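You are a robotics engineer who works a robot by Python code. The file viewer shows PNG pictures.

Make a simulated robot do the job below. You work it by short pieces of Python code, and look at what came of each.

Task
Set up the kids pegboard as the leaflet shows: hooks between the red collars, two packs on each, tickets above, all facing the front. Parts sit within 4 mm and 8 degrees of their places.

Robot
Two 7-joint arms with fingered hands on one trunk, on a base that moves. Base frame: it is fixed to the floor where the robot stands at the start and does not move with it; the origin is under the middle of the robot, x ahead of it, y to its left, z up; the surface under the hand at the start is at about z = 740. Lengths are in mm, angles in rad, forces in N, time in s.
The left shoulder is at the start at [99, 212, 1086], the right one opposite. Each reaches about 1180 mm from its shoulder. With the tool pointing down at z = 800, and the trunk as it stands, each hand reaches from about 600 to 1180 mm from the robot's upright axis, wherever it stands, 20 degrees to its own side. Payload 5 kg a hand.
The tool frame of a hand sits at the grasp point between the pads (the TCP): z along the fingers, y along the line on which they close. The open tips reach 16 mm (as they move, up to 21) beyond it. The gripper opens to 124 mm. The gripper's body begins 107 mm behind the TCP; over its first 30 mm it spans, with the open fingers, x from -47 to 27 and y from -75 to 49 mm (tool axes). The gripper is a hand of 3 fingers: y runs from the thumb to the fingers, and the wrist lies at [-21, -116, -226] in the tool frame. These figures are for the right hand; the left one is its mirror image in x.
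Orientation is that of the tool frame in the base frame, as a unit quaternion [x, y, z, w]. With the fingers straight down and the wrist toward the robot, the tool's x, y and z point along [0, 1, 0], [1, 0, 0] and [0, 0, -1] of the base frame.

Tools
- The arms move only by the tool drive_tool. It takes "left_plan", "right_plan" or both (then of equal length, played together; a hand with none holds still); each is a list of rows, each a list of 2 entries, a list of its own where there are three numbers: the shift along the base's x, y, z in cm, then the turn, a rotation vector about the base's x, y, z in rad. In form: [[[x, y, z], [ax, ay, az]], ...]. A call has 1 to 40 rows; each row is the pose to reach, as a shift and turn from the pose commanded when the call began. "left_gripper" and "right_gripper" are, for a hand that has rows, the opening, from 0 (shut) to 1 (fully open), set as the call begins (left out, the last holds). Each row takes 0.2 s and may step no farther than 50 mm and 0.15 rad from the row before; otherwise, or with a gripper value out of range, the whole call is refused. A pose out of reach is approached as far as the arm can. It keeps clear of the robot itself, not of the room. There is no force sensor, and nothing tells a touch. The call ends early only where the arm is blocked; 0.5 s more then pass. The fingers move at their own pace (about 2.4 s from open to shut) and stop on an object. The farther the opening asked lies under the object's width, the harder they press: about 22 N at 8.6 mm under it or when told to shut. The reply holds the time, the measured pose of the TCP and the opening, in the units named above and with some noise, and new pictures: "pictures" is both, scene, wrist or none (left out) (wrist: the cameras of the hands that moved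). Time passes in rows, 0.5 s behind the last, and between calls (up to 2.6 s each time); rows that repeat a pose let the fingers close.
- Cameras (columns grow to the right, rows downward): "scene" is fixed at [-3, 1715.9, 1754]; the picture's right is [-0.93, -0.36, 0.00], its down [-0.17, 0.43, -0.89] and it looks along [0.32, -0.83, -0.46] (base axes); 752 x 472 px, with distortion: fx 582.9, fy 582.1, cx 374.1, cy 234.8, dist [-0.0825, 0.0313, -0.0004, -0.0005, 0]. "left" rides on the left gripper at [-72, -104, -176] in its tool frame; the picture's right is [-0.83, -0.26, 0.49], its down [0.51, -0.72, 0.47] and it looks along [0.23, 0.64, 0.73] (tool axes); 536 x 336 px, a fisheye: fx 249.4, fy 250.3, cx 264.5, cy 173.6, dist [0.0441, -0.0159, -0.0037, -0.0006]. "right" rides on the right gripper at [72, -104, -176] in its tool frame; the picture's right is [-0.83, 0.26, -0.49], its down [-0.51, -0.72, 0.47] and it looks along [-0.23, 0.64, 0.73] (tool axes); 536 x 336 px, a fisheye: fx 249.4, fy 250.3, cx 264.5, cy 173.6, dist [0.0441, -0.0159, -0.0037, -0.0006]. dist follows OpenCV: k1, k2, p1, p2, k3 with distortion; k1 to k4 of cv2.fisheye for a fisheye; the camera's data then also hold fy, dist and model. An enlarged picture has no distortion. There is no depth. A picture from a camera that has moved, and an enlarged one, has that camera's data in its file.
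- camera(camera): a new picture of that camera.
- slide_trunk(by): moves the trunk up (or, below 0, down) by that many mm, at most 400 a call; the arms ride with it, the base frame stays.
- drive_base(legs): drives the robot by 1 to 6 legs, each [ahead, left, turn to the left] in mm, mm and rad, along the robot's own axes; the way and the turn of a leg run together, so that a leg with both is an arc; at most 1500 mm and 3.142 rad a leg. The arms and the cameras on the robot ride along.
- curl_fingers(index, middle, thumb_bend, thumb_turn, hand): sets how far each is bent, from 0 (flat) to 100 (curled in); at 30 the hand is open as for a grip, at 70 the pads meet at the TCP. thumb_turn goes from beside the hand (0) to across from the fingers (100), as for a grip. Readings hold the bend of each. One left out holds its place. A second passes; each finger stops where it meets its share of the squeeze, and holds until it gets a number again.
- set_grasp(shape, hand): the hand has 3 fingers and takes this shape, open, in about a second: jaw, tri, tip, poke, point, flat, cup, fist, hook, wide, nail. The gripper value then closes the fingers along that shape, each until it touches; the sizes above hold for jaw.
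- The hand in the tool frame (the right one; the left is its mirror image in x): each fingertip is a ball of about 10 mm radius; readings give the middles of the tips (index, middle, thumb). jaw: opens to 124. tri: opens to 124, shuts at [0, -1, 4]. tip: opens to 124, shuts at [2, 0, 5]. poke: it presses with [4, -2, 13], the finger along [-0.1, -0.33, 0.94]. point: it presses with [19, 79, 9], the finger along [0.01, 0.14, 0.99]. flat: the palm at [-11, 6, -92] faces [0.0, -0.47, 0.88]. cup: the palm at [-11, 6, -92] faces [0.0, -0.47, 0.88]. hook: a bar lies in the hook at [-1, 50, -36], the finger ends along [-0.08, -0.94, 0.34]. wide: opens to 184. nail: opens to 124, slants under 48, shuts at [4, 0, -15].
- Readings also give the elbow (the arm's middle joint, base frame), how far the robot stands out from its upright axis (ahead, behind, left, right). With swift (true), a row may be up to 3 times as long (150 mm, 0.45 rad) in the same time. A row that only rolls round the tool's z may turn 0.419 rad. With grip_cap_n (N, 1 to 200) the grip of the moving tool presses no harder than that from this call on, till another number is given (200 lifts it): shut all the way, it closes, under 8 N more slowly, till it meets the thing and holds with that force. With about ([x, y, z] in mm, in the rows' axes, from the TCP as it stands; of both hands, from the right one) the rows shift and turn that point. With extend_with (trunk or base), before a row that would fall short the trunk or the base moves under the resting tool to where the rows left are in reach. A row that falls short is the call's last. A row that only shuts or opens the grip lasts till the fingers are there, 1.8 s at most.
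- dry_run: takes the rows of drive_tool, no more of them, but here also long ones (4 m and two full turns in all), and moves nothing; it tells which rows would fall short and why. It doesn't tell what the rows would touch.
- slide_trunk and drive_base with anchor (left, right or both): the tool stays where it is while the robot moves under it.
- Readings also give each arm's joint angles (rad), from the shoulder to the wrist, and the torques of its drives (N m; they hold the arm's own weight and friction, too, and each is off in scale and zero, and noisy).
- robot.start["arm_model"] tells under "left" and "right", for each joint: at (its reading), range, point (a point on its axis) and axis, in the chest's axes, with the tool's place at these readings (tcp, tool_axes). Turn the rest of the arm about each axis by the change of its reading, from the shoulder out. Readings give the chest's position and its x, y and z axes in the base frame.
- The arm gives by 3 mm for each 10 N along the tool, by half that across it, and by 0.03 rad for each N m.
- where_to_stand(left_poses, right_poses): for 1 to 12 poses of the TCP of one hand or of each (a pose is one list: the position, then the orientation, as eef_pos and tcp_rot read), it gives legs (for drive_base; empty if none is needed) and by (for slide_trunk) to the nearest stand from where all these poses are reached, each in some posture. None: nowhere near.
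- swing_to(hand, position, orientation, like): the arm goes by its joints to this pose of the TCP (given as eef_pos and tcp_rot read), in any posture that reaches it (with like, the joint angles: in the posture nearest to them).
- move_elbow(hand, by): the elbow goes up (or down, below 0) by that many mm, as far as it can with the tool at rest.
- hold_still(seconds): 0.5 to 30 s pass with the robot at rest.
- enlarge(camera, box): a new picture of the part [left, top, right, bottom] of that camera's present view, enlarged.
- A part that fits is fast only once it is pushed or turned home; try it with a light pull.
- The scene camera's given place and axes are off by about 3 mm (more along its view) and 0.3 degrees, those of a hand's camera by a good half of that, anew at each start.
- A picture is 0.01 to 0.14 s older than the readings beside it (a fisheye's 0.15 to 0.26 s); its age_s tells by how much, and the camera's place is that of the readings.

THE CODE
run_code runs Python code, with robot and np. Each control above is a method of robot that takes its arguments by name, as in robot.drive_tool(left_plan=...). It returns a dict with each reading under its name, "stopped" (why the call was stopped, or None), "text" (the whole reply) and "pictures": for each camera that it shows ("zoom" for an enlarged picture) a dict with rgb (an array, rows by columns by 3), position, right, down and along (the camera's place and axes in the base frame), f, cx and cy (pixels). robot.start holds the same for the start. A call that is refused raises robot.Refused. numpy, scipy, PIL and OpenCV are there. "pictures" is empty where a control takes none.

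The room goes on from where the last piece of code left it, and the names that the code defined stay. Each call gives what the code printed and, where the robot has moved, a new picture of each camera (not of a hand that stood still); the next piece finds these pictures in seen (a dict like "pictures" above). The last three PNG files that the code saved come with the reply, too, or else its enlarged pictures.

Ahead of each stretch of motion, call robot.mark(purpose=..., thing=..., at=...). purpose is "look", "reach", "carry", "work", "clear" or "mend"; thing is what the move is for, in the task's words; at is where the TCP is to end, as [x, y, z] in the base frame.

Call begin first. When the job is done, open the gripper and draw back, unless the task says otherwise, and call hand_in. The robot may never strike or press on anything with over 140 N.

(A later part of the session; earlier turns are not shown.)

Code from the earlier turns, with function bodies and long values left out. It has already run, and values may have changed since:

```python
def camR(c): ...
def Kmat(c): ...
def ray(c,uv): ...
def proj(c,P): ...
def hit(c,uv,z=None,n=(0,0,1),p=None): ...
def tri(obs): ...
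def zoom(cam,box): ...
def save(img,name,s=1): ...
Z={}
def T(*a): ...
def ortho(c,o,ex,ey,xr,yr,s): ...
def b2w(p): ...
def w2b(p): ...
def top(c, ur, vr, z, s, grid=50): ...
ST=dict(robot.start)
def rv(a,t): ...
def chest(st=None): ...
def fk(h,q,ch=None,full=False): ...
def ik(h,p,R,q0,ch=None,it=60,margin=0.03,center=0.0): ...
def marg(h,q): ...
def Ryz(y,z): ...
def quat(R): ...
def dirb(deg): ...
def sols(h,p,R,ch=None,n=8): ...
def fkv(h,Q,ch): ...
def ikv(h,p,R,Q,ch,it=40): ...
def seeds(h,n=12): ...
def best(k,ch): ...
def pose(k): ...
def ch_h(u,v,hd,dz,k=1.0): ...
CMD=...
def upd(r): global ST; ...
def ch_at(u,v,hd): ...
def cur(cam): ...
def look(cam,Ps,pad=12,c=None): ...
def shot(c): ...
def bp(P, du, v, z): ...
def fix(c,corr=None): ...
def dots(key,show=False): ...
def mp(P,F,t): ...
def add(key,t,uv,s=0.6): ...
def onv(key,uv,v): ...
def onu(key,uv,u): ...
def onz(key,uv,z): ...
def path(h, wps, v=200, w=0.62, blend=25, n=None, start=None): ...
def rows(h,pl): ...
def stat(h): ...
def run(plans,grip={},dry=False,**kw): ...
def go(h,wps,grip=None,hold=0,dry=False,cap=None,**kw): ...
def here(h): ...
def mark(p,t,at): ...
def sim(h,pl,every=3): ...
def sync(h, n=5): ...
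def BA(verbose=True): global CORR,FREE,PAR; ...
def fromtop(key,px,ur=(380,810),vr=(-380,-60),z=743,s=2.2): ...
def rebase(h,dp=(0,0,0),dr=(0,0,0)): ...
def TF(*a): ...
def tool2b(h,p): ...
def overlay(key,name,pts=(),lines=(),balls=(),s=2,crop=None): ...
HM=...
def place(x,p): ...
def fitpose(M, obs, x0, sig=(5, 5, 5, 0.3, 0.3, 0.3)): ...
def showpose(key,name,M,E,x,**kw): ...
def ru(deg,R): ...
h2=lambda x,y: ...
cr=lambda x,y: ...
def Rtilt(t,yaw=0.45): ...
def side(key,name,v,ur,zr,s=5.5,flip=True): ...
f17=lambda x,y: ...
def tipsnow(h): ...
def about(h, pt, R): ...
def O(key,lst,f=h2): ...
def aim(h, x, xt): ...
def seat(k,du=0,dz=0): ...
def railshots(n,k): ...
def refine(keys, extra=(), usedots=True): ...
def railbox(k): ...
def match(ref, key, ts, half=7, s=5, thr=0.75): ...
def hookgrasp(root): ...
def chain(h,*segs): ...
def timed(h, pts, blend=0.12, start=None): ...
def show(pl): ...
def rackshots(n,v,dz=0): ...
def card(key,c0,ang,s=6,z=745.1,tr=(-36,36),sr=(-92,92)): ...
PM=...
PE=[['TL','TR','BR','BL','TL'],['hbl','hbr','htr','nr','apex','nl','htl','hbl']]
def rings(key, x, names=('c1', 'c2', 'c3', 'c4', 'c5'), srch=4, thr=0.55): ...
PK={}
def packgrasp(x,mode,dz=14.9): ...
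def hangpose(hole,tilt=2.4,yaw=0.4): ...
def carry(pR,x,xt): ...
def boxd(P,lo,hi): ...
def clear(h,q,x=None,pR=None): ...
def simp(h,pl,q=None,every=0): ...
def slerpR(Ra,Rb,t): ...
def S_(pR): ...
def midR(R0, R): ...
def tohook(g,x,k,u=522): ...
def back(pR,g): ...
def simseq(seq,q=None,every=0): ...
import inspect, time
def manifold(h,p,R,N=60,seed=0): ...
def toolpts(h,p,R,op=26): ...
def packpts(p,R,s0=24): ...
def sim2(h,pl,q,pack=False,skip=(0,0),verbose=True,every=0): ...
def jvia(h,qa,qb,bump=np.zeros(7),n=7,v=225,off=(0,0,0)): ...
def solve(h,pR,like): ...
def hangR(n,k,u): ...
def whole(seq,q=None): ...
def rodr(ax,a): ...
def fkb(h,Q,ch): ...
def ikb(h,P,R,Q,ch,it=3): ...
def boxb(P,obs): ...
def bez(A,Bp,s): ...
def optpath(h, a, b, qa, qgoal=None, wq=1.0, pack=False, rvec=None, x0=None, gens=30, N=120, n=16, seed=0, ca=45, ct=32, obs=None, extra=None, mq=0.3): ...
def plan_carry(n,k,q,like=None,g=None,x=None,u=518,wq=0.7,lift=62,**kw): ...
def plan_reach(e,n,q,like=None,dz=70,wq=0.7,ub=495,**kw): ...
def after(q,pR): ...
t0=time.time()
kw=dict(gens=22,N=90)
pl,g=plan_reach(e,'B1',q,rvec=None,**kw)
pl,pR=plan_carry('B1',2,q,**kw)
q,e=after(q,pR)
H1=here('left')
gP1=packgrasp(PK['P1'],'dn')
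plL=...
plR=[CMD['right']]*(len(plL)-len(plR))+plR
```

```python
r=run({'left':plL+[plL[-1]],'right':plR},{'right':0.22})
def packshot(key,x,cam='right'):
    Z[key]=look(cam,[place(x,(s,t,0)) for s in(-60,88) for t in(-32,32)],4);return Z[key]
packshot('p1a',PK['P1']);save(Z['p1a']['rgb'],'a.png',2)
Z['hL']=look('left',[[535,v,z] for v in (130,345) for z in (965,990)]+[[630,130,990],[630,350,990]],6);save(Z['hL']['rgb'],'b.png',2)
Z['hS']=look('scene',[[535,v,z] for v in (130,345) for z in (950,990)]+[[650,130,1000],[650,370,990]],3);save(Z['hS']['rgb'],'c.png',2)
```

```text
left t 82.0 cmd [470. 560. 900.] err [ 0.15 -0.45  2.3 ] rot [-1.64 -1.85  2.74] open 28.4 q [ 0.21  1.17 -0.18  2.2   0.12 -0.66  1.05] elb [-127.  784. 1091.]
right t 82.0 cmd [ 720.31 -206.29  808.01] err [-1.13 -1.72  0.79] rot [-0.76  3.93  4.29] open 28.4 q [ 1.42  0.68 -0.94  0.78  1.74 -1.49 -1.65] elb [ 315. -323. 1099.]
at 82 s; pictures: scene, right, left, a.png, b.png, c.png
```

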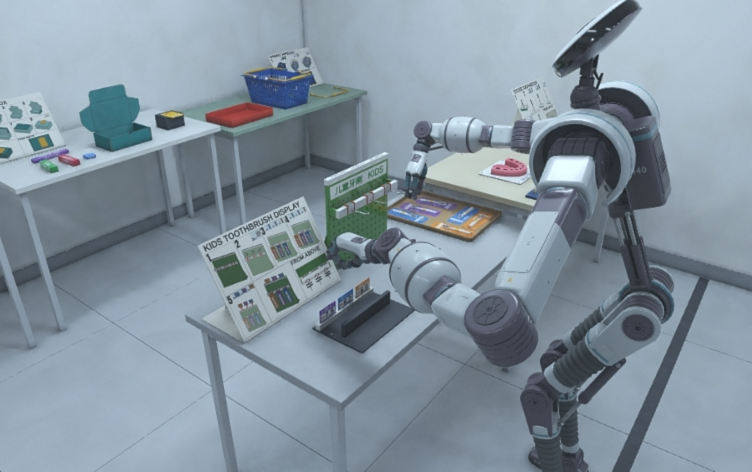

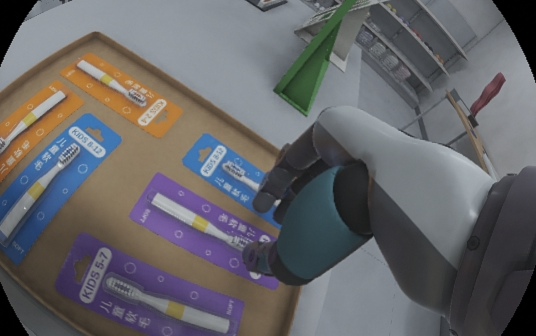

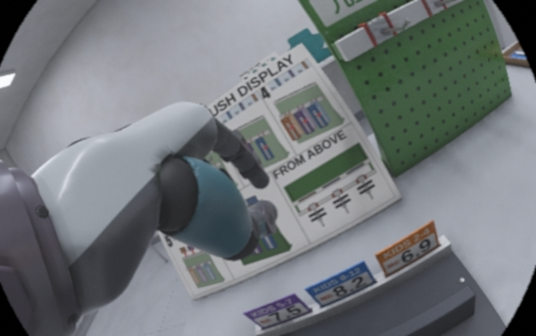

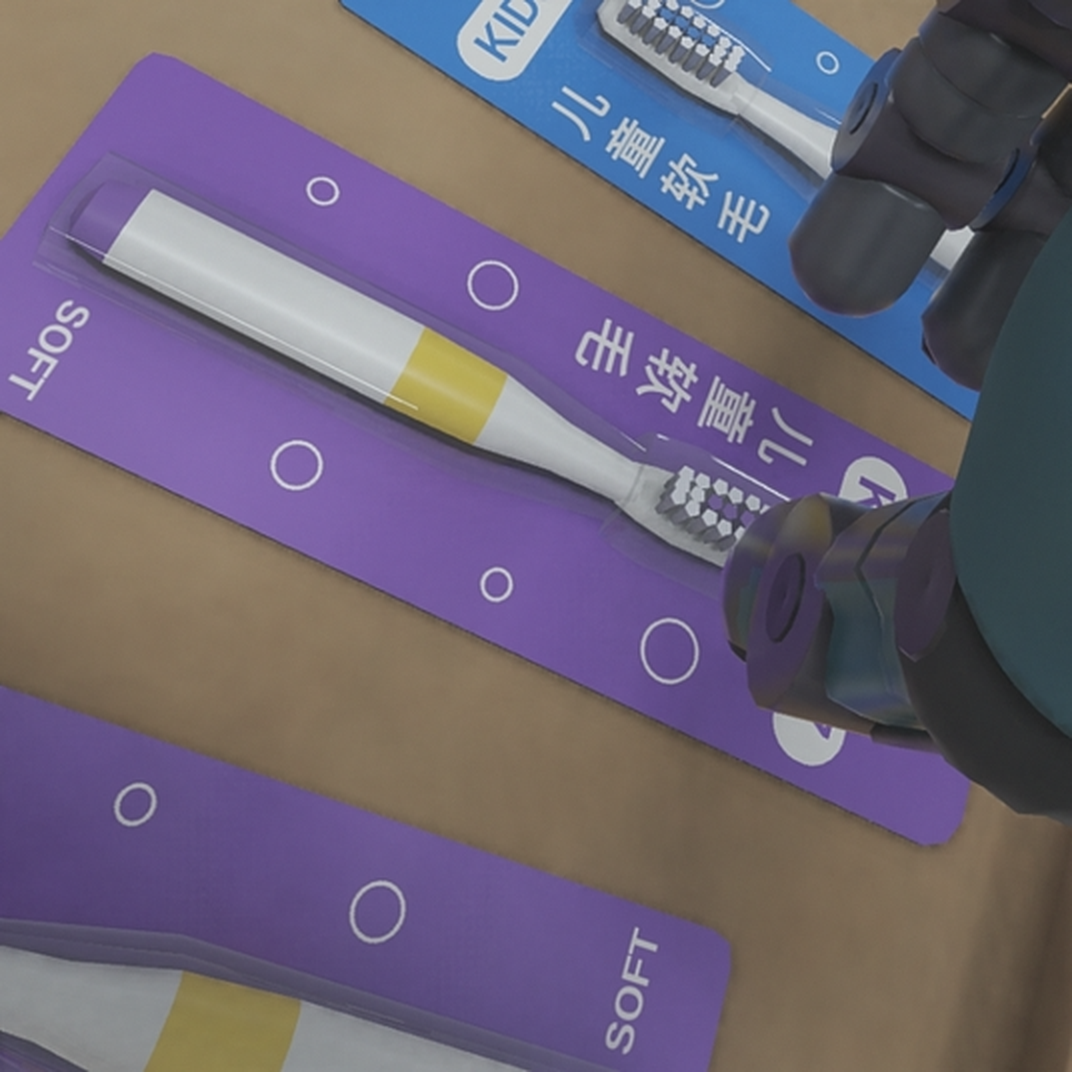

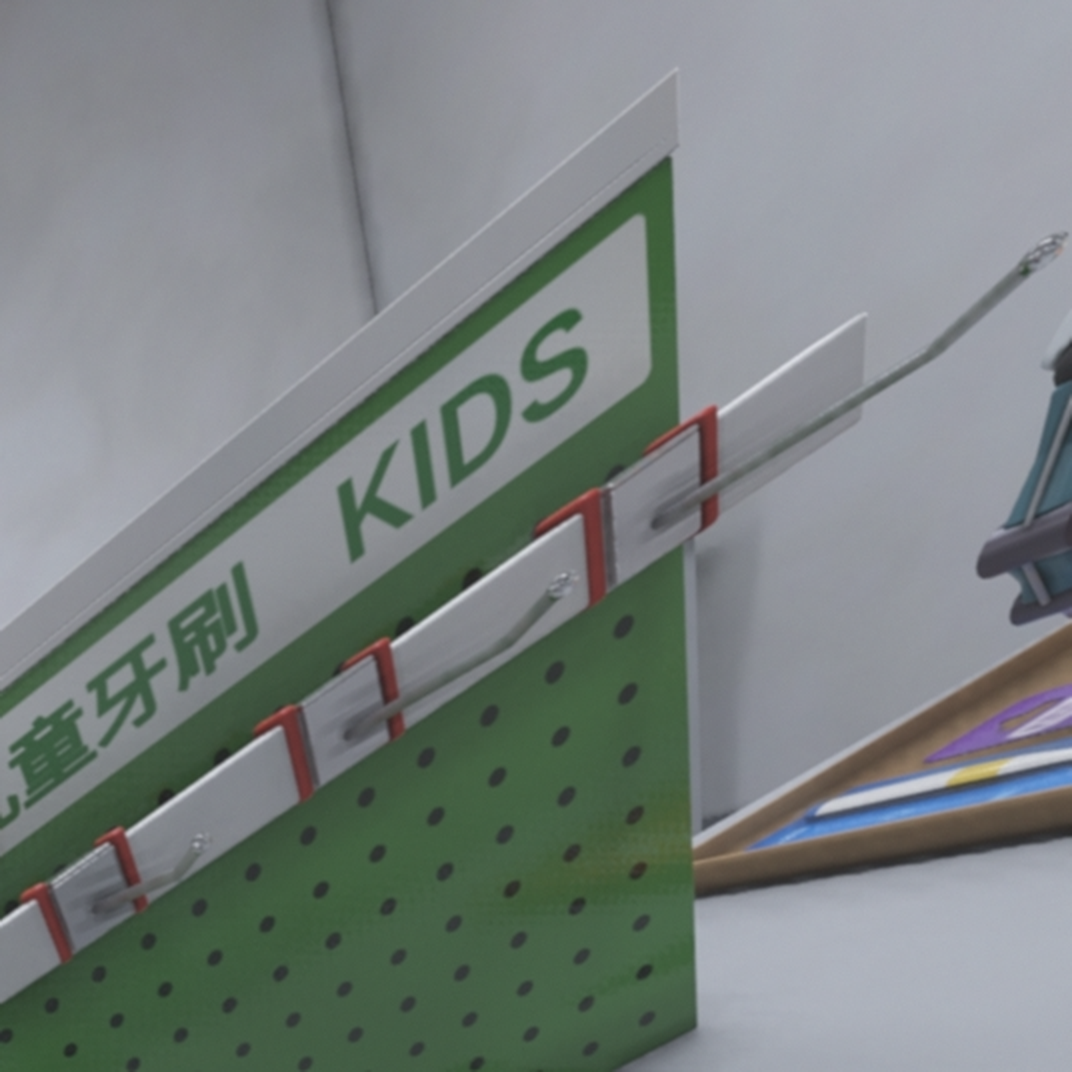

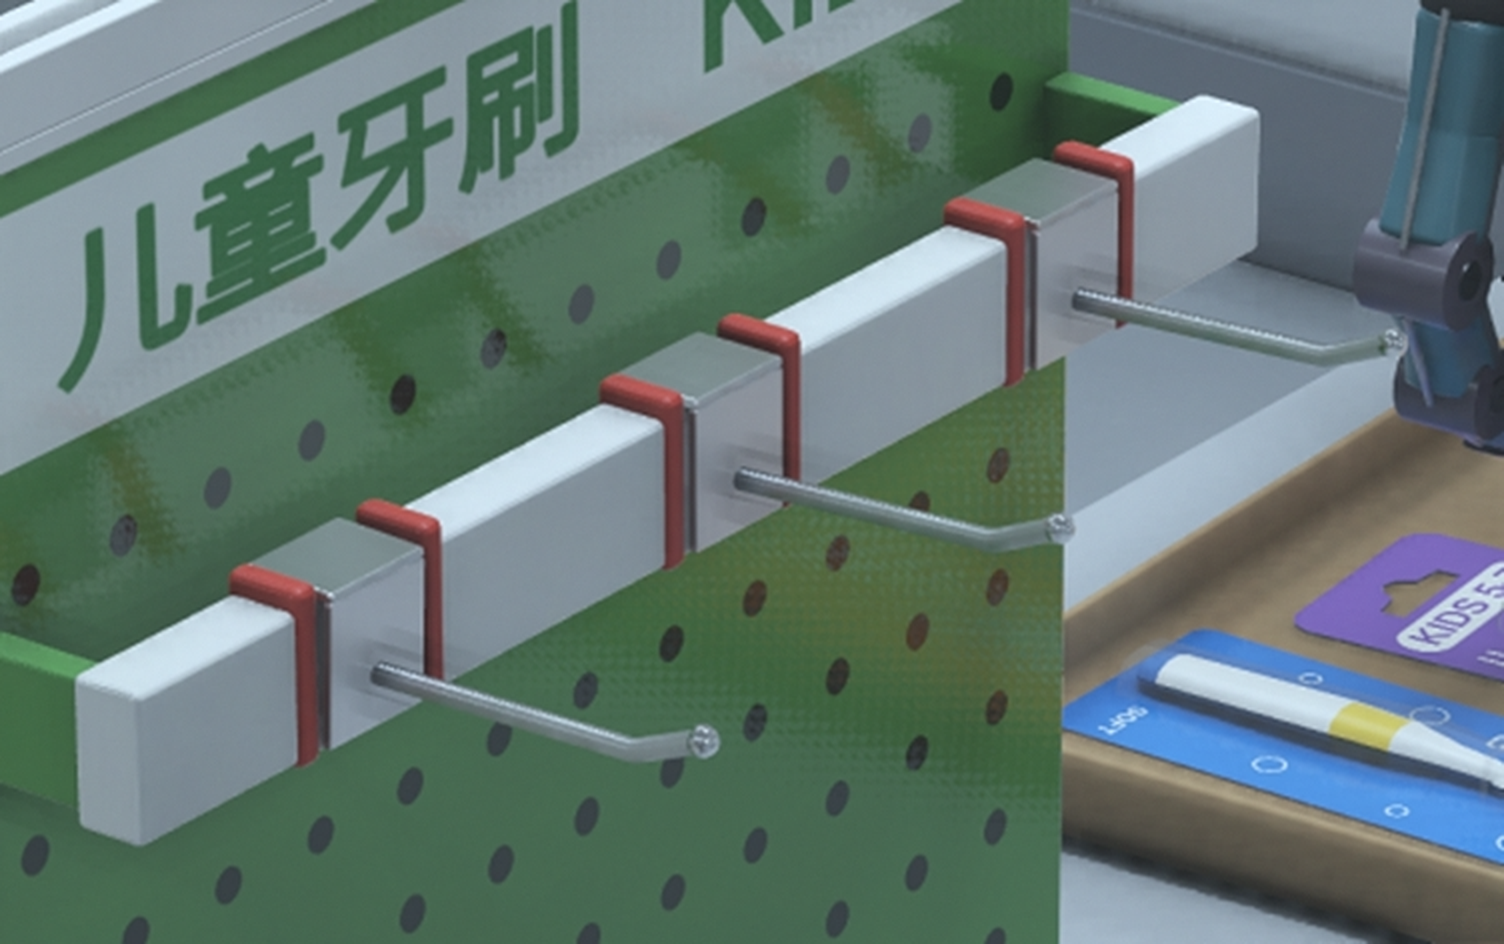

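```python
refine('hL')
sL=dict(tip=[(200,843),(561,586),(1044,250)],root=[(99,905),(351,732),(660,519)]);sS=dict(tip=[(704,741),(1059,527),(1391,342)],root=[(378,673),(741,479),(1079,298)])
for nm in ('tip','root'):
    for k in range(3): print(nm,k,TF('hL',h2(*sL[nm][k]),'hS',h2(*sS[nm][k])),'model',place(seat(k),HM[nm]))
ob=rings('p1a',PK['P1']);print(len(ob));x=fitpose(PM,ob,PK['P1'],sig=(5,5,.3,.003,.003,.1));print(PK['P1'])
for n in ('O2','B2','P2','O1','B1'):
    packshot(n+'a',PK[n]);ob=rings(n+'a',PK[n]);print(n,len(ob),PK[n][:3],np.degrees(PK[n][5]))
    if len(ob)>1: fitpose(PM,ob,PK[n],sig=(5,5,.3,.003,.003,.1))
print(tipsnow('right'),ST['right_fingertips'])
save(card('p1a',PK['P1'],np.degrees(PK['P1'][5])),'a.png')
```

```text
['hL'] 50 corr [ 1.57 -0.45  0.18] [ 0.77 -0.19  0.83] rms 0.12 []
tip 0 (array([539.82, 338.2 , 974.99]), array([0.1, 0.1])) model [540.03 337.34 976.87]
tip 1 (array([542.18, 236.86, 976.81]), array([0., 0.])) model [540.73 237.34 976.87]
tip 2 (array([541.71, 138.1 , 977.58]), array([0.4, 0.4])) model [541.44 137.34 976.87]
root 0 (array([609.27, 337.46, 967.96]), array([0.6, 0.6])) model [608.83 337.82 970.37]
root 1 (array([609.7 , 237.88, 968.06]), array([0.3, 0.3])) model [609.53 237.82 970.37]
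root 2 (array([610.41, 137.72, 968.21]), array([0.2, 0.2])) model [610.24 137.83 970.37]
5
pos [ 695.69 -205.77  745.17] rot deg [ 0.01 -0.    5.68] sd [0.26 0.3  0.31] [0.17 0.17 0.42] res [0.39 0.14 0.37 0.46 0.21]
[ 696.43 -208.64  745.11   -0.      0.      0.1 ]
O2 4 [ 455.4  -262.47  745.1 ] -88.58699257472962
pos [ 451.5  -259.53  745.15] rot deg [ -0.     0.02 -89.13] sd [0.53 0.32 0.3 ] [0.17 0.17 0.66] res [0.29 0.29 0.46 0.14]
B2 5 [ 526.62 -267.54  745.12] 91.08822073489483
pos [ 524.33 -265.56  745.19] rot deg [ 0.01  0.01 90.83] sd [0.33 0.28 0.31] [0.17 0.17 0.44] res [0.52 0.13 0.41 0.5  0.31]
P2 5 [ 675.87 -299.59  745.13] 189.6766748067518
pos [ 675.25 -297.84  745.19] rot deg [ -0.    -0.   189.76] sd [0.26 0.27 0.31] [0.17 0.17 0.39] res [0.48 0.16 0.36 0.42 0.12]
O1 5 [ 496.73 -130.59  745.11] 4.7044105969351975
pos [ 494.   -127.48  745.19] rot deg [0.02 0.04 4.7 ] sd [0.39 0.4  0.31] [0.17 0.17 0.42] res [0.45 0.17 0.35 0.5  0.23]
B1 2 [ 705.23 -129.54  745.14] 180.63324770745882
pos [ 704.62 -126.34  745.16] rot deg [ -0.    -0.   180.66] sd [0.76 0.7  0.3 ] [0.17 0.17 1.72] res [0.25 0.25]
[[ 709.36 -185.9   803.62]
 [ 732.2  -182.15  803.43]
 [ 721.65 -233.09  806.71]] [[7.5, 23.0, 5.2], [-15.6, 24.4, 5.3], [0.1, -25.2, 2.1]]
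at 82 s; pictures: a.png
```

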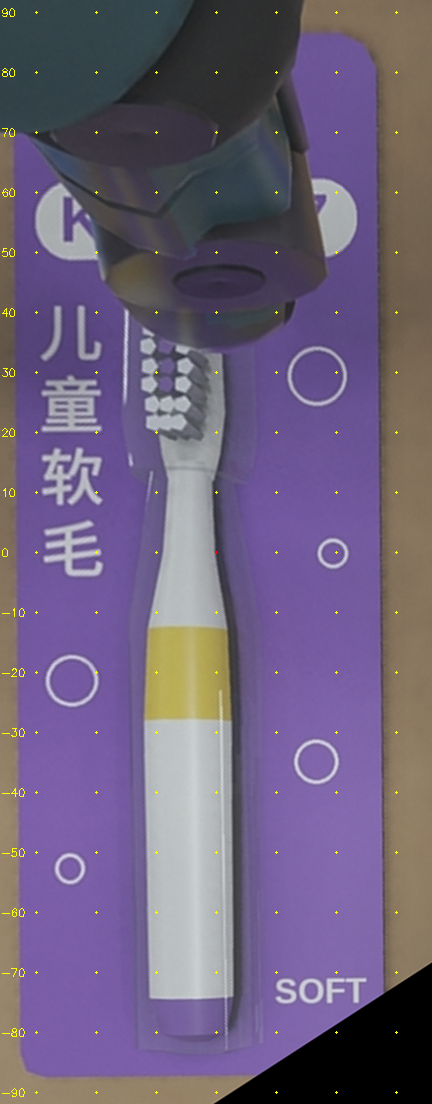

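```python
for n,k in (('P1','p1a'),('P2','P2a'),('B2','B2a'),('O1','O1a')):
    ob=rings(k,PK[n]);print(n,PK[n][:3]);x=fitpose(PM,ob,PK[n],sig=(9,9,9,.003,.003,.1))
print(Z['p1a'].get('age_s'),w2b(Z['p1a']['position']),w2b(fix(Z['p1a'])['position']))
Z['p1S']=look('scene',[place(PK['P1'],(s,t,0)) for s in(-86,88) for t in(-32,32)],2)
ob=rings('p1S',PK['P1'],thr=0.45);print(len(ob));
if len(ob)>1:
    fitpose(PM,ob,PK['P1'],sig=(9,9,.3,.003,.003,.1));fitpose(PM,ob+rings('p1a',PK['P1']),PK['P1'],sig=(9,9,9,.003,.003,.1))
T=tipsnow('right');Z['ft']=look('right',T,22)
overlay('ft','a.png',balls=[(T[0],8.5),(T[1],8.5),(T[2],10)])
showpose('p1S','b.png',PM,PE,PK['P1'])
Z['bd']=look('right',[[655,78,740],[730,78,740],[655,78,950],[655,398,740]],5);save(Z['bd']['rgb'],'c.png',2)
```

```text
P1 [ 696.43 -208.64  745.11]
pos [ 695.51 -206.57  747.11] rot deg [ 0.   -0.01  5.67] sd [0.29 0.72 1.61] [0.17 0.17 0.41] res [0.12 0.05 0.22 0.29 0.15]
P2 [ 675.87 -299.59  745.13]
pos [ 674.98 -298.02  747.11] rot deg [  0.    -0.   189.77] sd [0.31 0.3  1.62] [0.17 0.17 0.38] res [0.14 0.16 0.19 0.24 0.2 ]
B2 [ 526.62 -267.54  745.12]
pos [ 525.58 -265.88  747.59] rot deg [ 0.01 -0.01 90.82] sd [0.9  0.33 1.62] [0.17 0.17 0.43] res [0.14 0.11 0.27 0.29 0.15]
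O1 [ 496.73 -130.59  745.11]
pos [ 496.2  -129.73  748.21] rot deg [-0.01 -0.01  4.63] sd [1.48 1.52 2.  ] [0.17 0.17 0.41] res [0.13 0.1  0.13 0.18 0.14]
0.255 [ 657.82 -317.02  986.5 ] [ 658.14 -313.86  986.06]
3
pos [ 696.29 -208.54  745.1 ] rot deg [0.01 0.01 5.47] sd [0.57 0.86 0.3 ] [0.17 0.17 0.61] res [0.11 0.07 0.1 ]
pos [ 695.39 -206.32  746.3 ] rot deg [ 0.01 -0.01  5.72] sd [0.22 0.26 0.31] [0.17 0.17 0.36] res [0.6  0.25 0.25 0.37 0.19 0.47 0.16 0.21]
at 82 s; pictures: a.png, b.png, c.png
```

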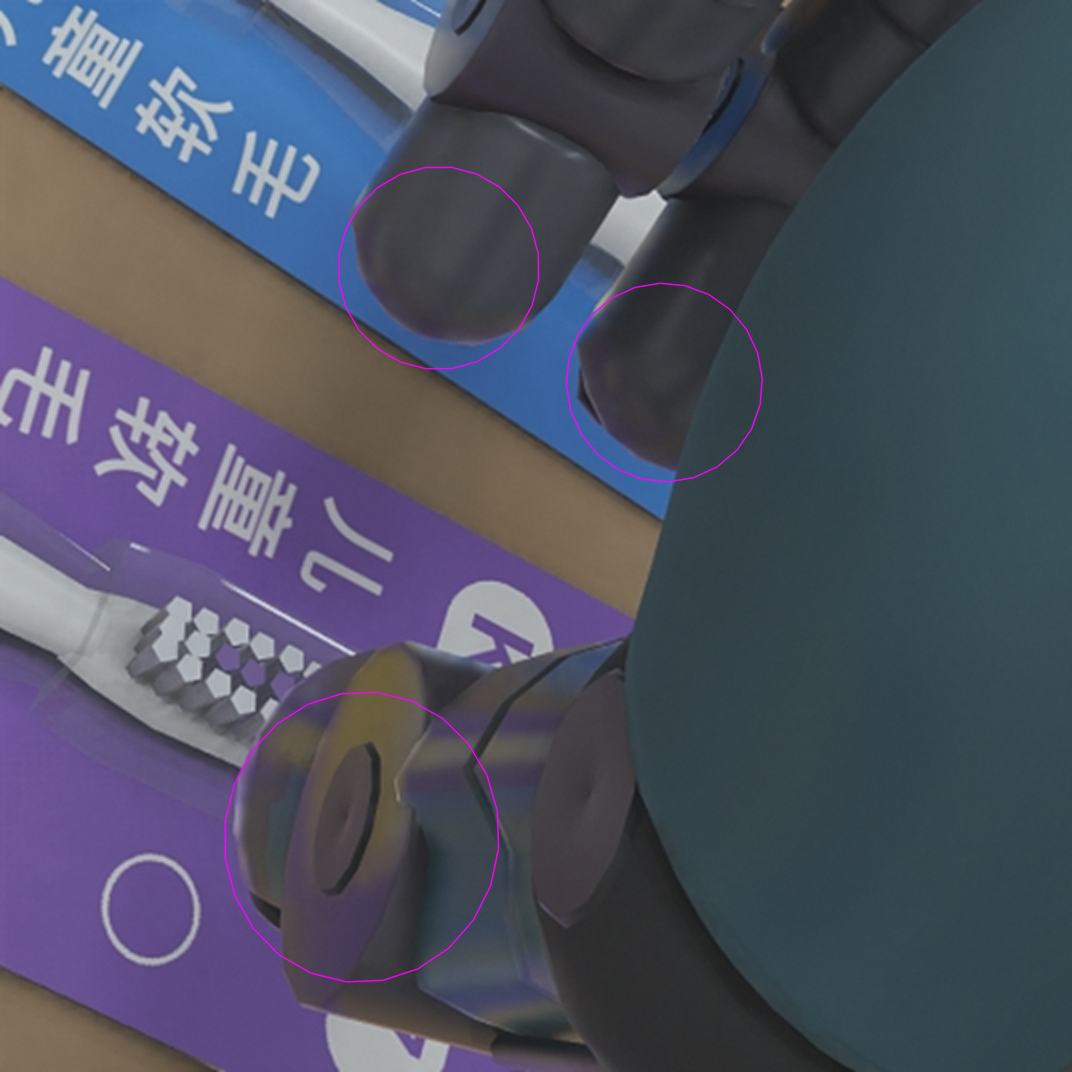

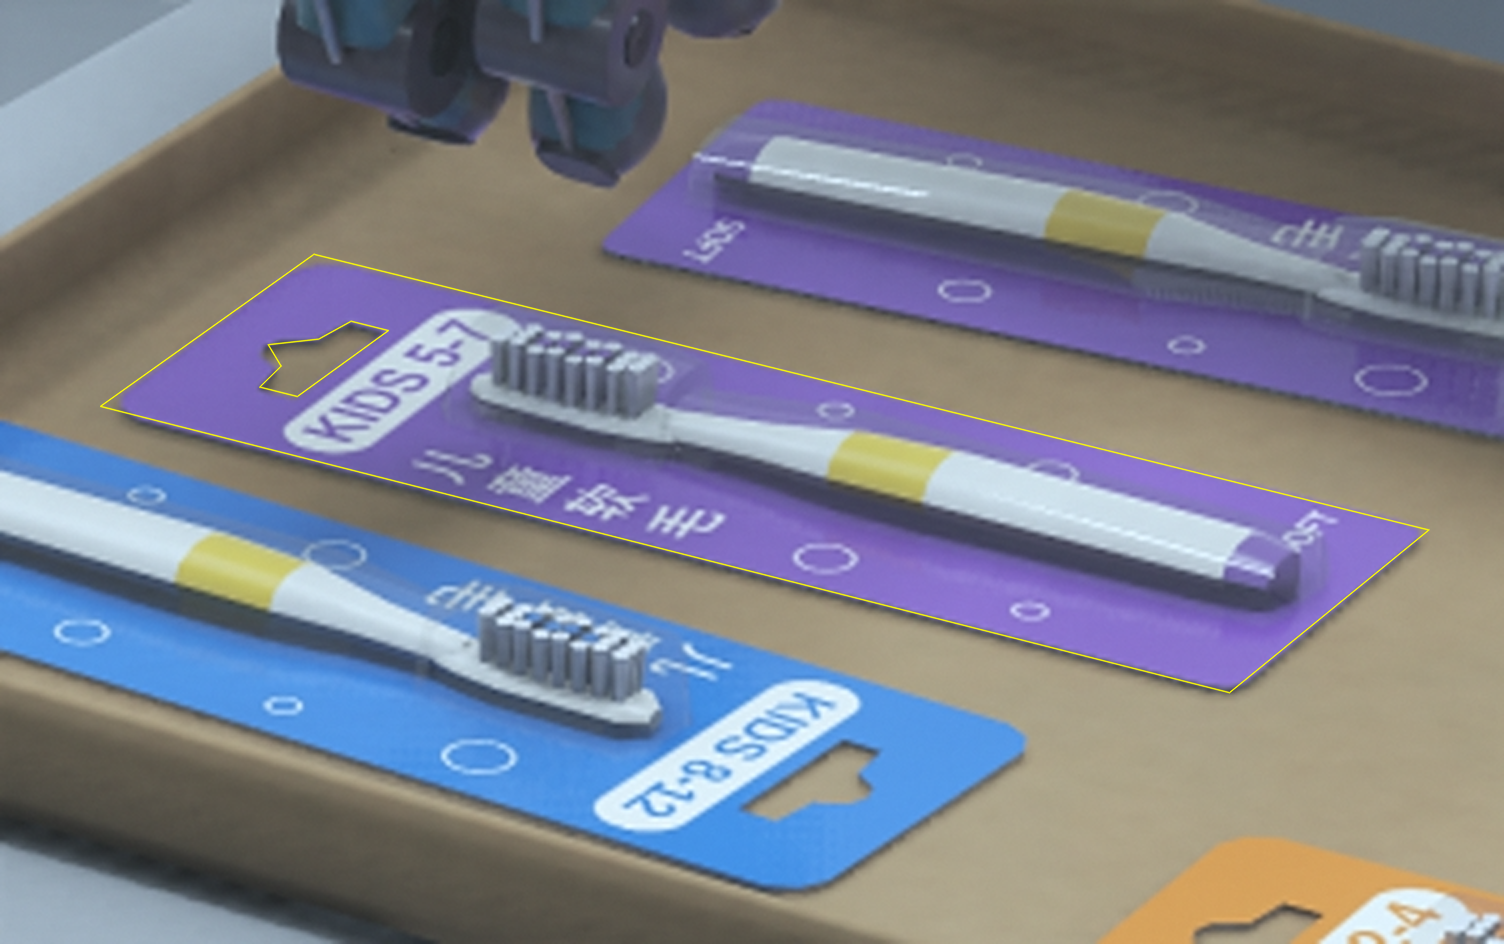

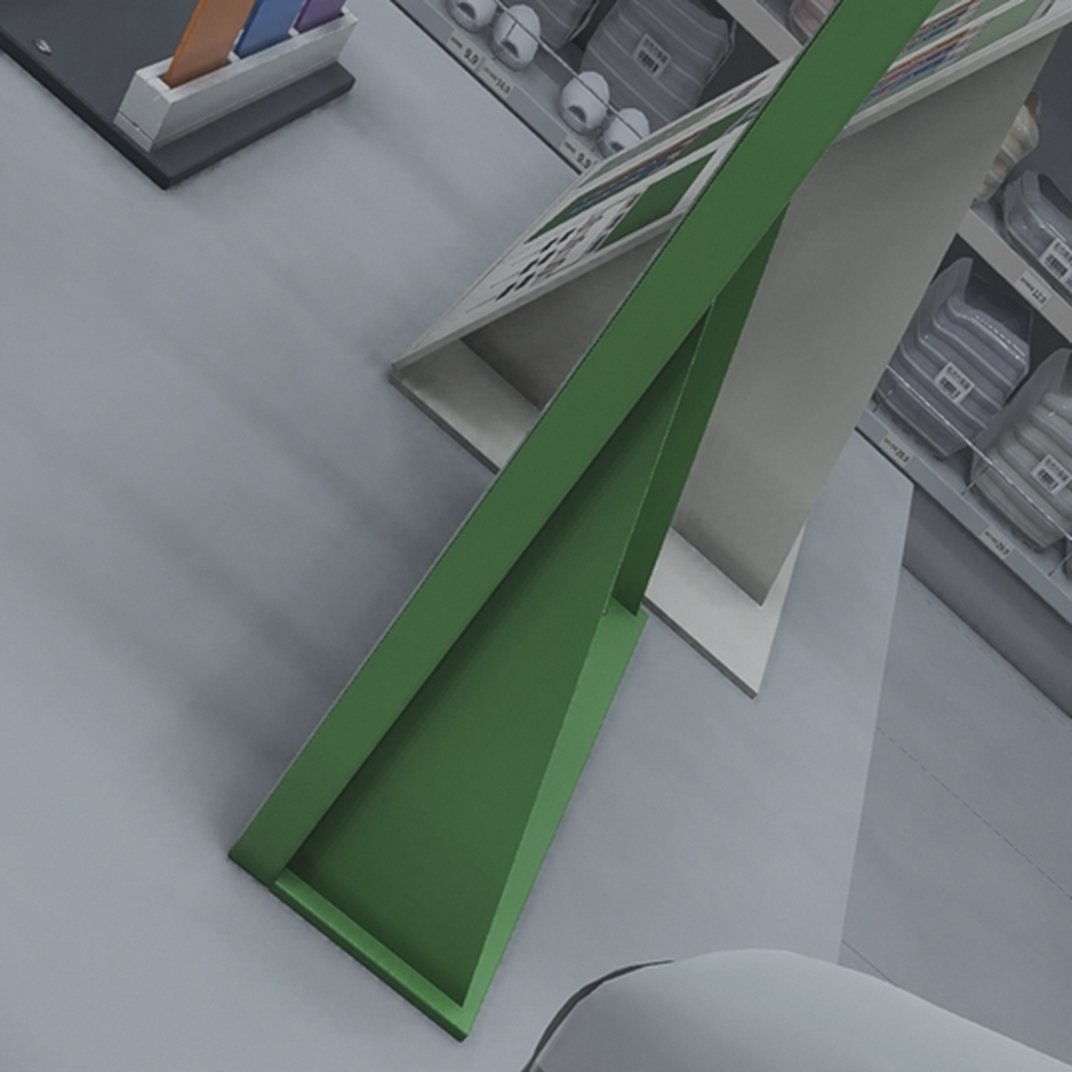

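```python
TIP={0:np.array([539.8,338.0,975.2]),1:np.array([541.5,237.1,976.6]),2:np.array([541.7,138.0,977.2])}
PK['P1'][:3]=[695.7,-207.0,746.0];gP1=packgrasp(PK['P1'],'dn',13.7);G=gP1[0]+[0.6,1.0,0]
mark('reach','first purple pack',G)
pl=timed('right',[(G+[0,0,12],gP1[1],110),(G,gP1[1],30)]);show(pl)
r=run({'right':pl+[pl[-1]]})
def gshots(key,x):
    T=tipsnow('right')
    Z[key+'R']=look('right',[place(x,(s,t,0)) for s in(-60,70) for t in(-32,32)],4)
    Z[key+'S']=look('scene',[place(x,(s,t,z)) for s in(-20,80) for t in(-32,32) for z in(0,30)],2)
    save(Z[key+'R']['rgb'],'a.png',2);save(Z[key+'S']['rgb'],'b.png',2);print(T)
gshots('p1b',PK['P1'])
ob=rings('p1bR',PK['P1']);x=fitpose(PM,ob,PK['P1'],sig=(9,9,9,.003,.003,.1))
```

```text
6 rows [(720, -206, 799), (720, -204, 782), (720, -204, 770), (720, -204, 764), (720, -204, 760), (720, -204, 760)]
right t 83.4 cmd [ 720.18 -203.65  759.7 ] err [-1.17 -0.55  2.  ] rot [-0.76  3.93  4.29] open 28.5 q [ 1.4   0.63 -0.93  0.67  1.72 -1.46 -1.74] elb [ 320. -297. 1087.]
[[ 709.18 -182.09  756.52]
 [ 732.02 -178.34  756.33]
 [ 721.48 -229.28  759.61]]
pos [ 695.12 -206.42  745.41] rot deg [ 0.   -0.01  5.5 ] sd [0.29 1.04 1.83] [0.17 0.17 0.57] res [0.1  0.18 0.25 0.21]
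at 83 s; pictures: scene, right, a.png, b.png
```

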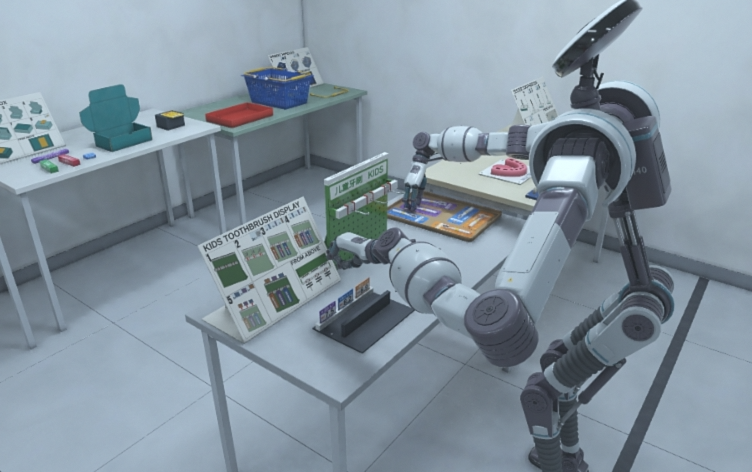

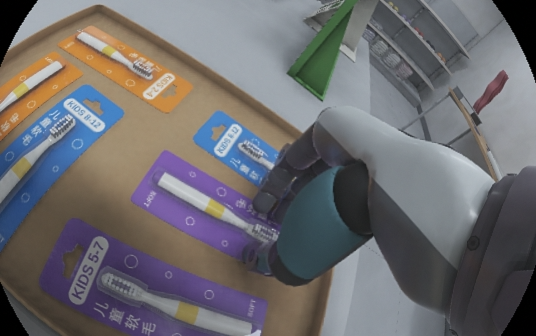

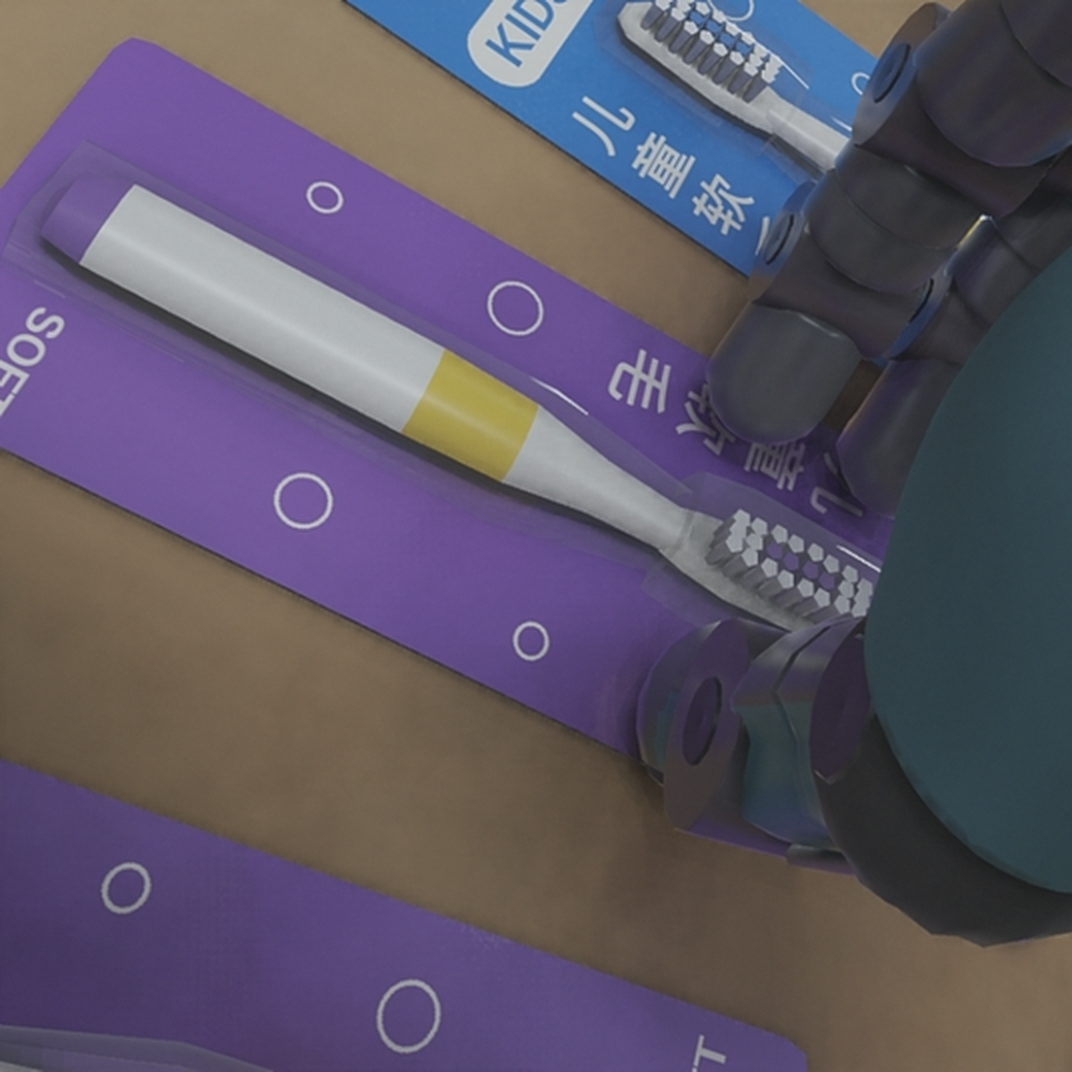

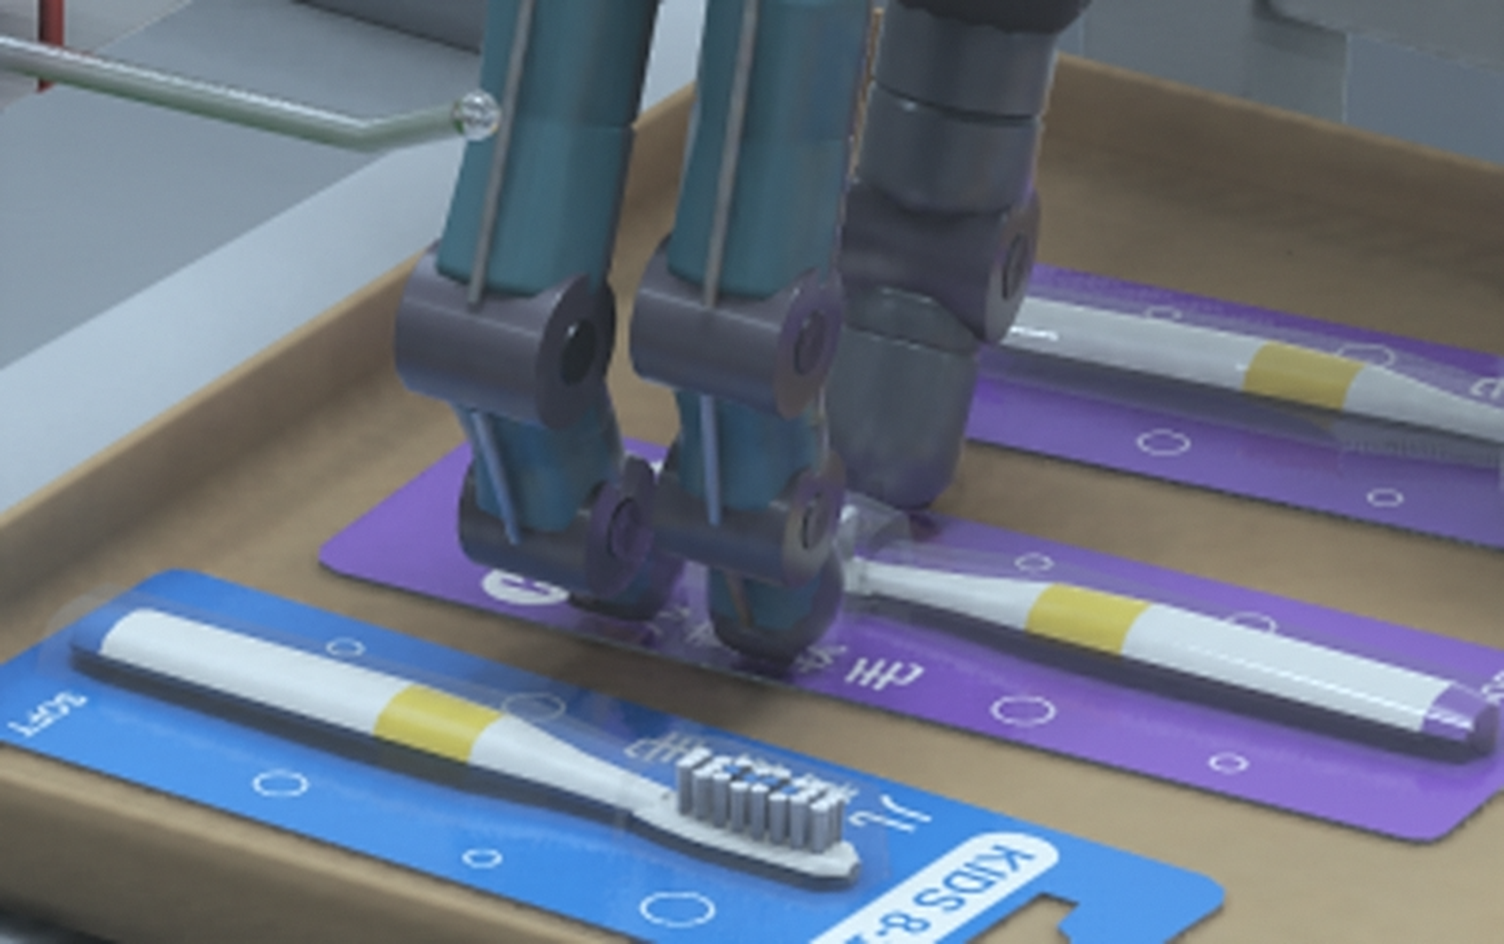

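```python
G=here('right')+[1.2,0,-2.4]
r=run({'right':[(b2w(G),gP1[1])]});print(tipsnow('right'))
r=run({'right':[(b2w(G),gP1[1])]},{'right':0},grip_cap_n=12);print(r['text'][:900])
gshots('p1c',PK['P1'])
ob=rings('p1cR',PK['P1']);x=fitpose(PM,ob,PK['P1'],sig=(9,9,9,.003,.003,.1))
```

```text
right t 83.9 cmd [ 721.38 -203.65  757.3 ] err [-1.52 -0.62  4.9 ] rot [-2.72  3.55  2.3 ] open 29.1 q [ 1.41  0.62 -0.93  0.66  1.72 -1.46 -1.74] elb [ 323. -296. 1083.]
[[ 710.08 -182.15  756.97]
 [ 732.93 -178.44  756.78]
 [ 721.63 -228.92  758.46]]
right t 84.6 cmd [ 721.38 -203.65  757.3 ] err [ 0.26 -1.35  5.2 ] rot [-6.65  2.79  0.31] open 17.6 q [ 1.41  0.62 -0.94  0.66  1.72 -1.46 -1.74] elb [ 325. -298. 1089.]
time: 84.6
left_eef_pos: [607.9, 405.3, 902.3]
left_tcp_rot: [0.773, 0.586, 0.146, 0.194]
left_opening: 28.4
left_shape: fingers
left_bend: [43.0, 89.0, 79.0, 100.0]
left_fingertips: [[-8.4, 51.0, 4.9], [13.7, -15.9, -46.8], [-6.2, 9.2, -4.0]]
left_joint angles: [0.208, 1.171, -0.18, 2.196, 0.12, -0.656, 1.054]
left_joint torques: [14.75, 28.7, 15.5, 6.42, -0.67, 1.0, 0.21]
left_elbow: [98.1, 787.4, 1089.0]
right_eef_pos: [635.1, -399.3, 762.5]
right_tcp_rot: [0.093, 0.996, -0.003, -0.002]
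right_opening: 17.6
right_shape: jaw
right_bend: [65.0, 65.0, 64.0, 100.0]
right_fingertips: [[8.4, 17.8, 5.2], [-14.9, 17.6, 5.6], [0.5, -23.3, 3.7]]
right_joint angles: [1.405, 0.621, -0.935, 0.663, 1.717, -1.463, -1.737]
right_joint torques: [39.4, 11.12, 8.65, 5.74, 0.63, 0.41, -0.12]
right_elbow: [228.8, -377.3, 1088.6]
right joints allow a turn about the tool's z of: [4.363, -0.349]
trunk travel 
[[ 711.52 -188.14  757.22]
 [ 734.73 -186.06  756.74]
 [ 723.42 -228.26  758.95]]
pos [ 697.59 -206.    746.14] rot deg [ 0.   -0.01  5.45] sd [0.29 1.05 1.85] [0.17 0.17 0.57] res [0.13 0.2  0.29 0.22]
at 85 s; pictures: scene, right, a.png, b.png
```

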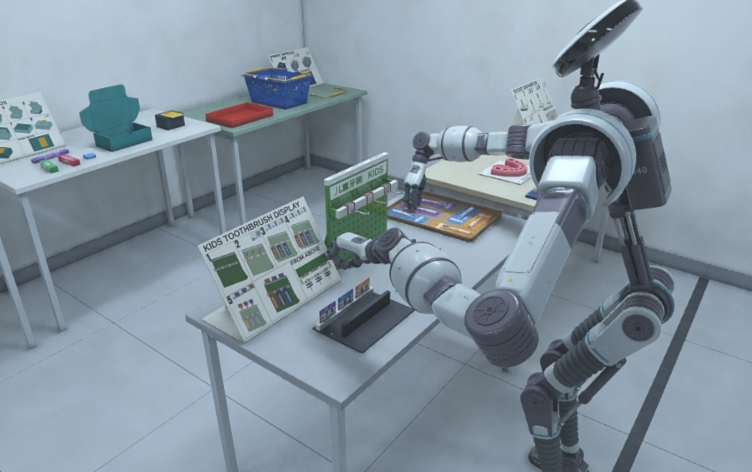

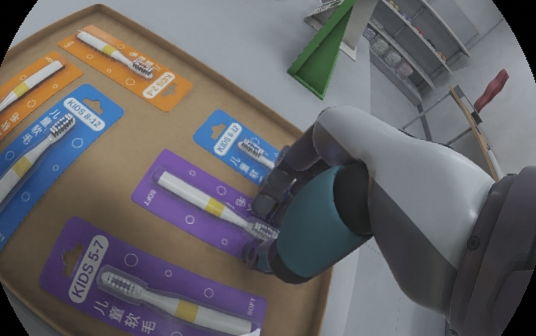

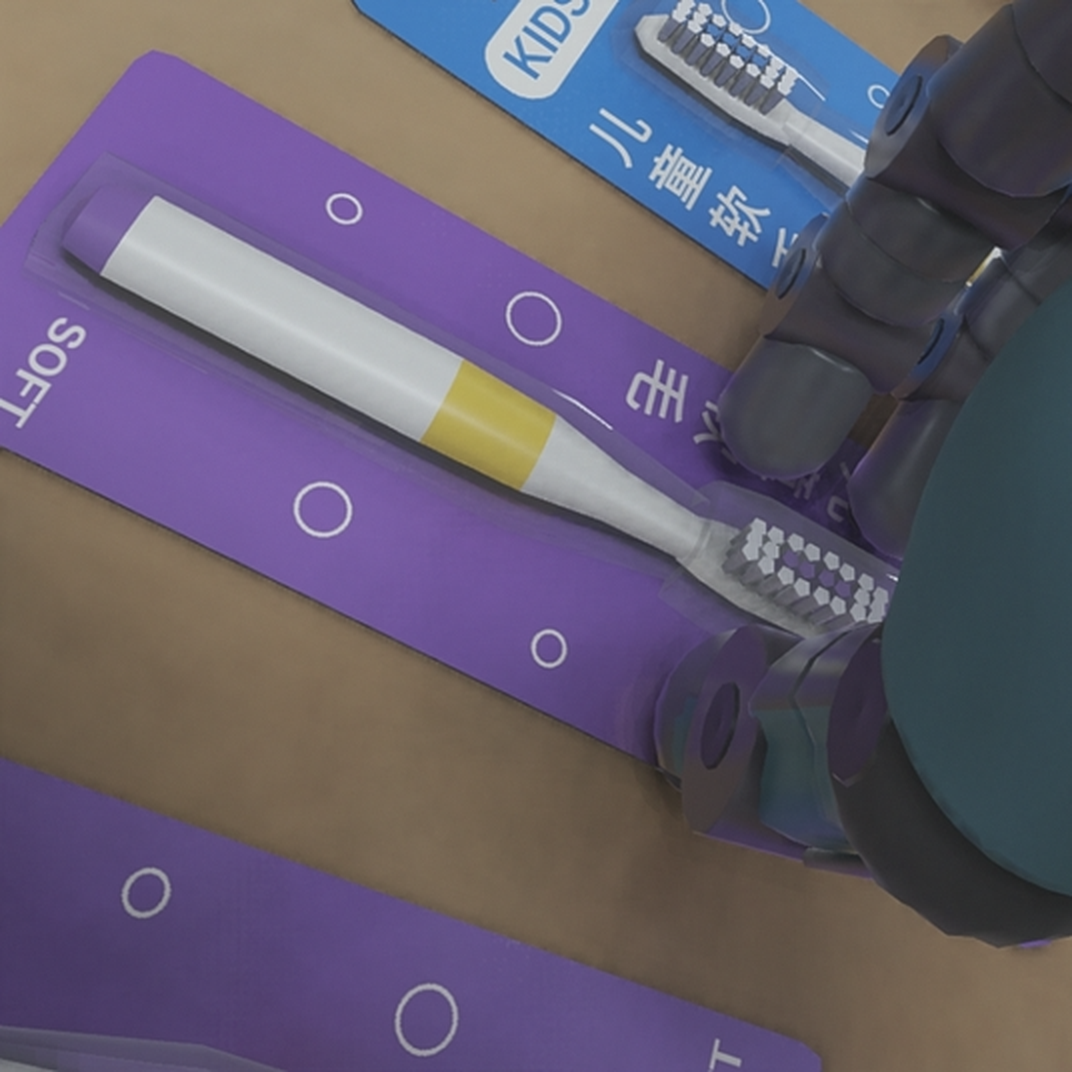

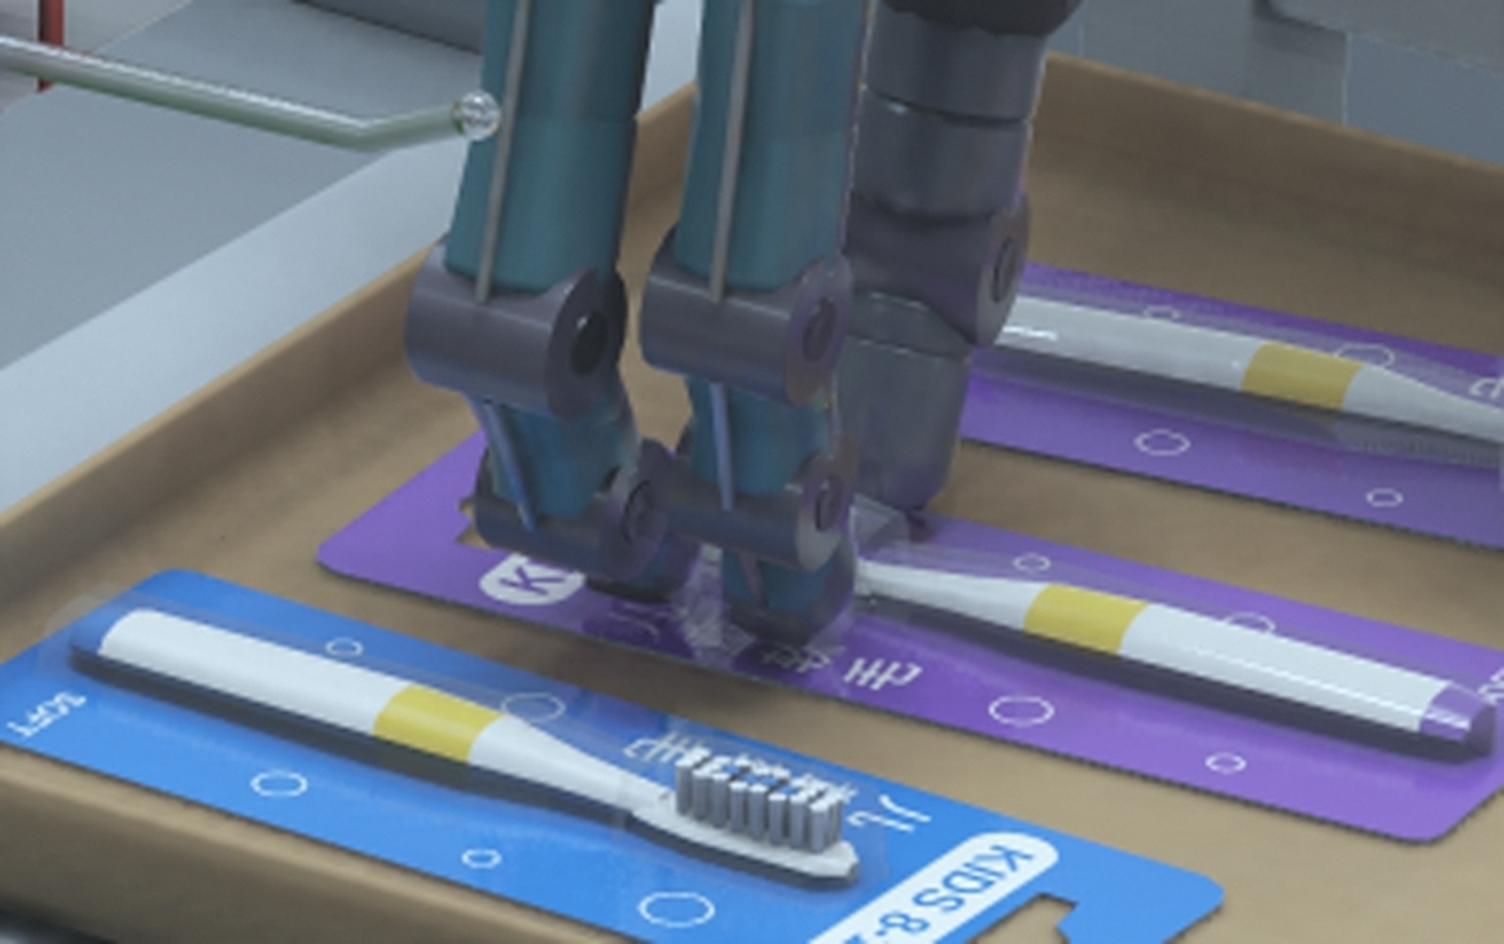

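```python
mark('carry','first purple pack',(576,237,925))
G=here('right');Rg=gP1[1]
pl=[(b2w(G+[0,0,d]),Rg) for d in (3,4,4.6,7,13,22,30)]
r=run({'right':pl});print(ST['right_fingertips'])
xl=PK['P1'].copy();xl[2]+=here('right')[2]-762;xl[:2]=x[:2]
gshots('p1d',xl)
ob=rings('p1dR',xl,srch=6);x=fitpose(PM,ob,xl,sig=(9,9,9,.1,.1,.1))
```

```text
right t 86.5 cmd [ 721.38 -203.65  787.3 ] err [-0.06  0.44  0.9 ] rot [-2.34  1.58  2.3 ] open 14.0 q [ 1.42  0.66 -0.96  0.73  1.75 -1.47 -1.69] elb [ 319. -312. 1098.]
[[9.3, 15.6, 4.8], [-16.0, 17.3, 3.4], [0.4, -16.4, 2.9]]
[[ 710.51 -188.64  783.38]
 [ 735.51 -184.41  784.73]
 [ 722.57 -219.58  785.34]]
pos [ 696.67 -205.01  771.31] rot deg [ 0.02 -1.97  6.82] sd [0.31 1.42 2.74] [2.14 2.2  0.81] res [0.05 0.01 0.06 0.02]
at 87 s; pictures: scene, right, a.png, b.png
```

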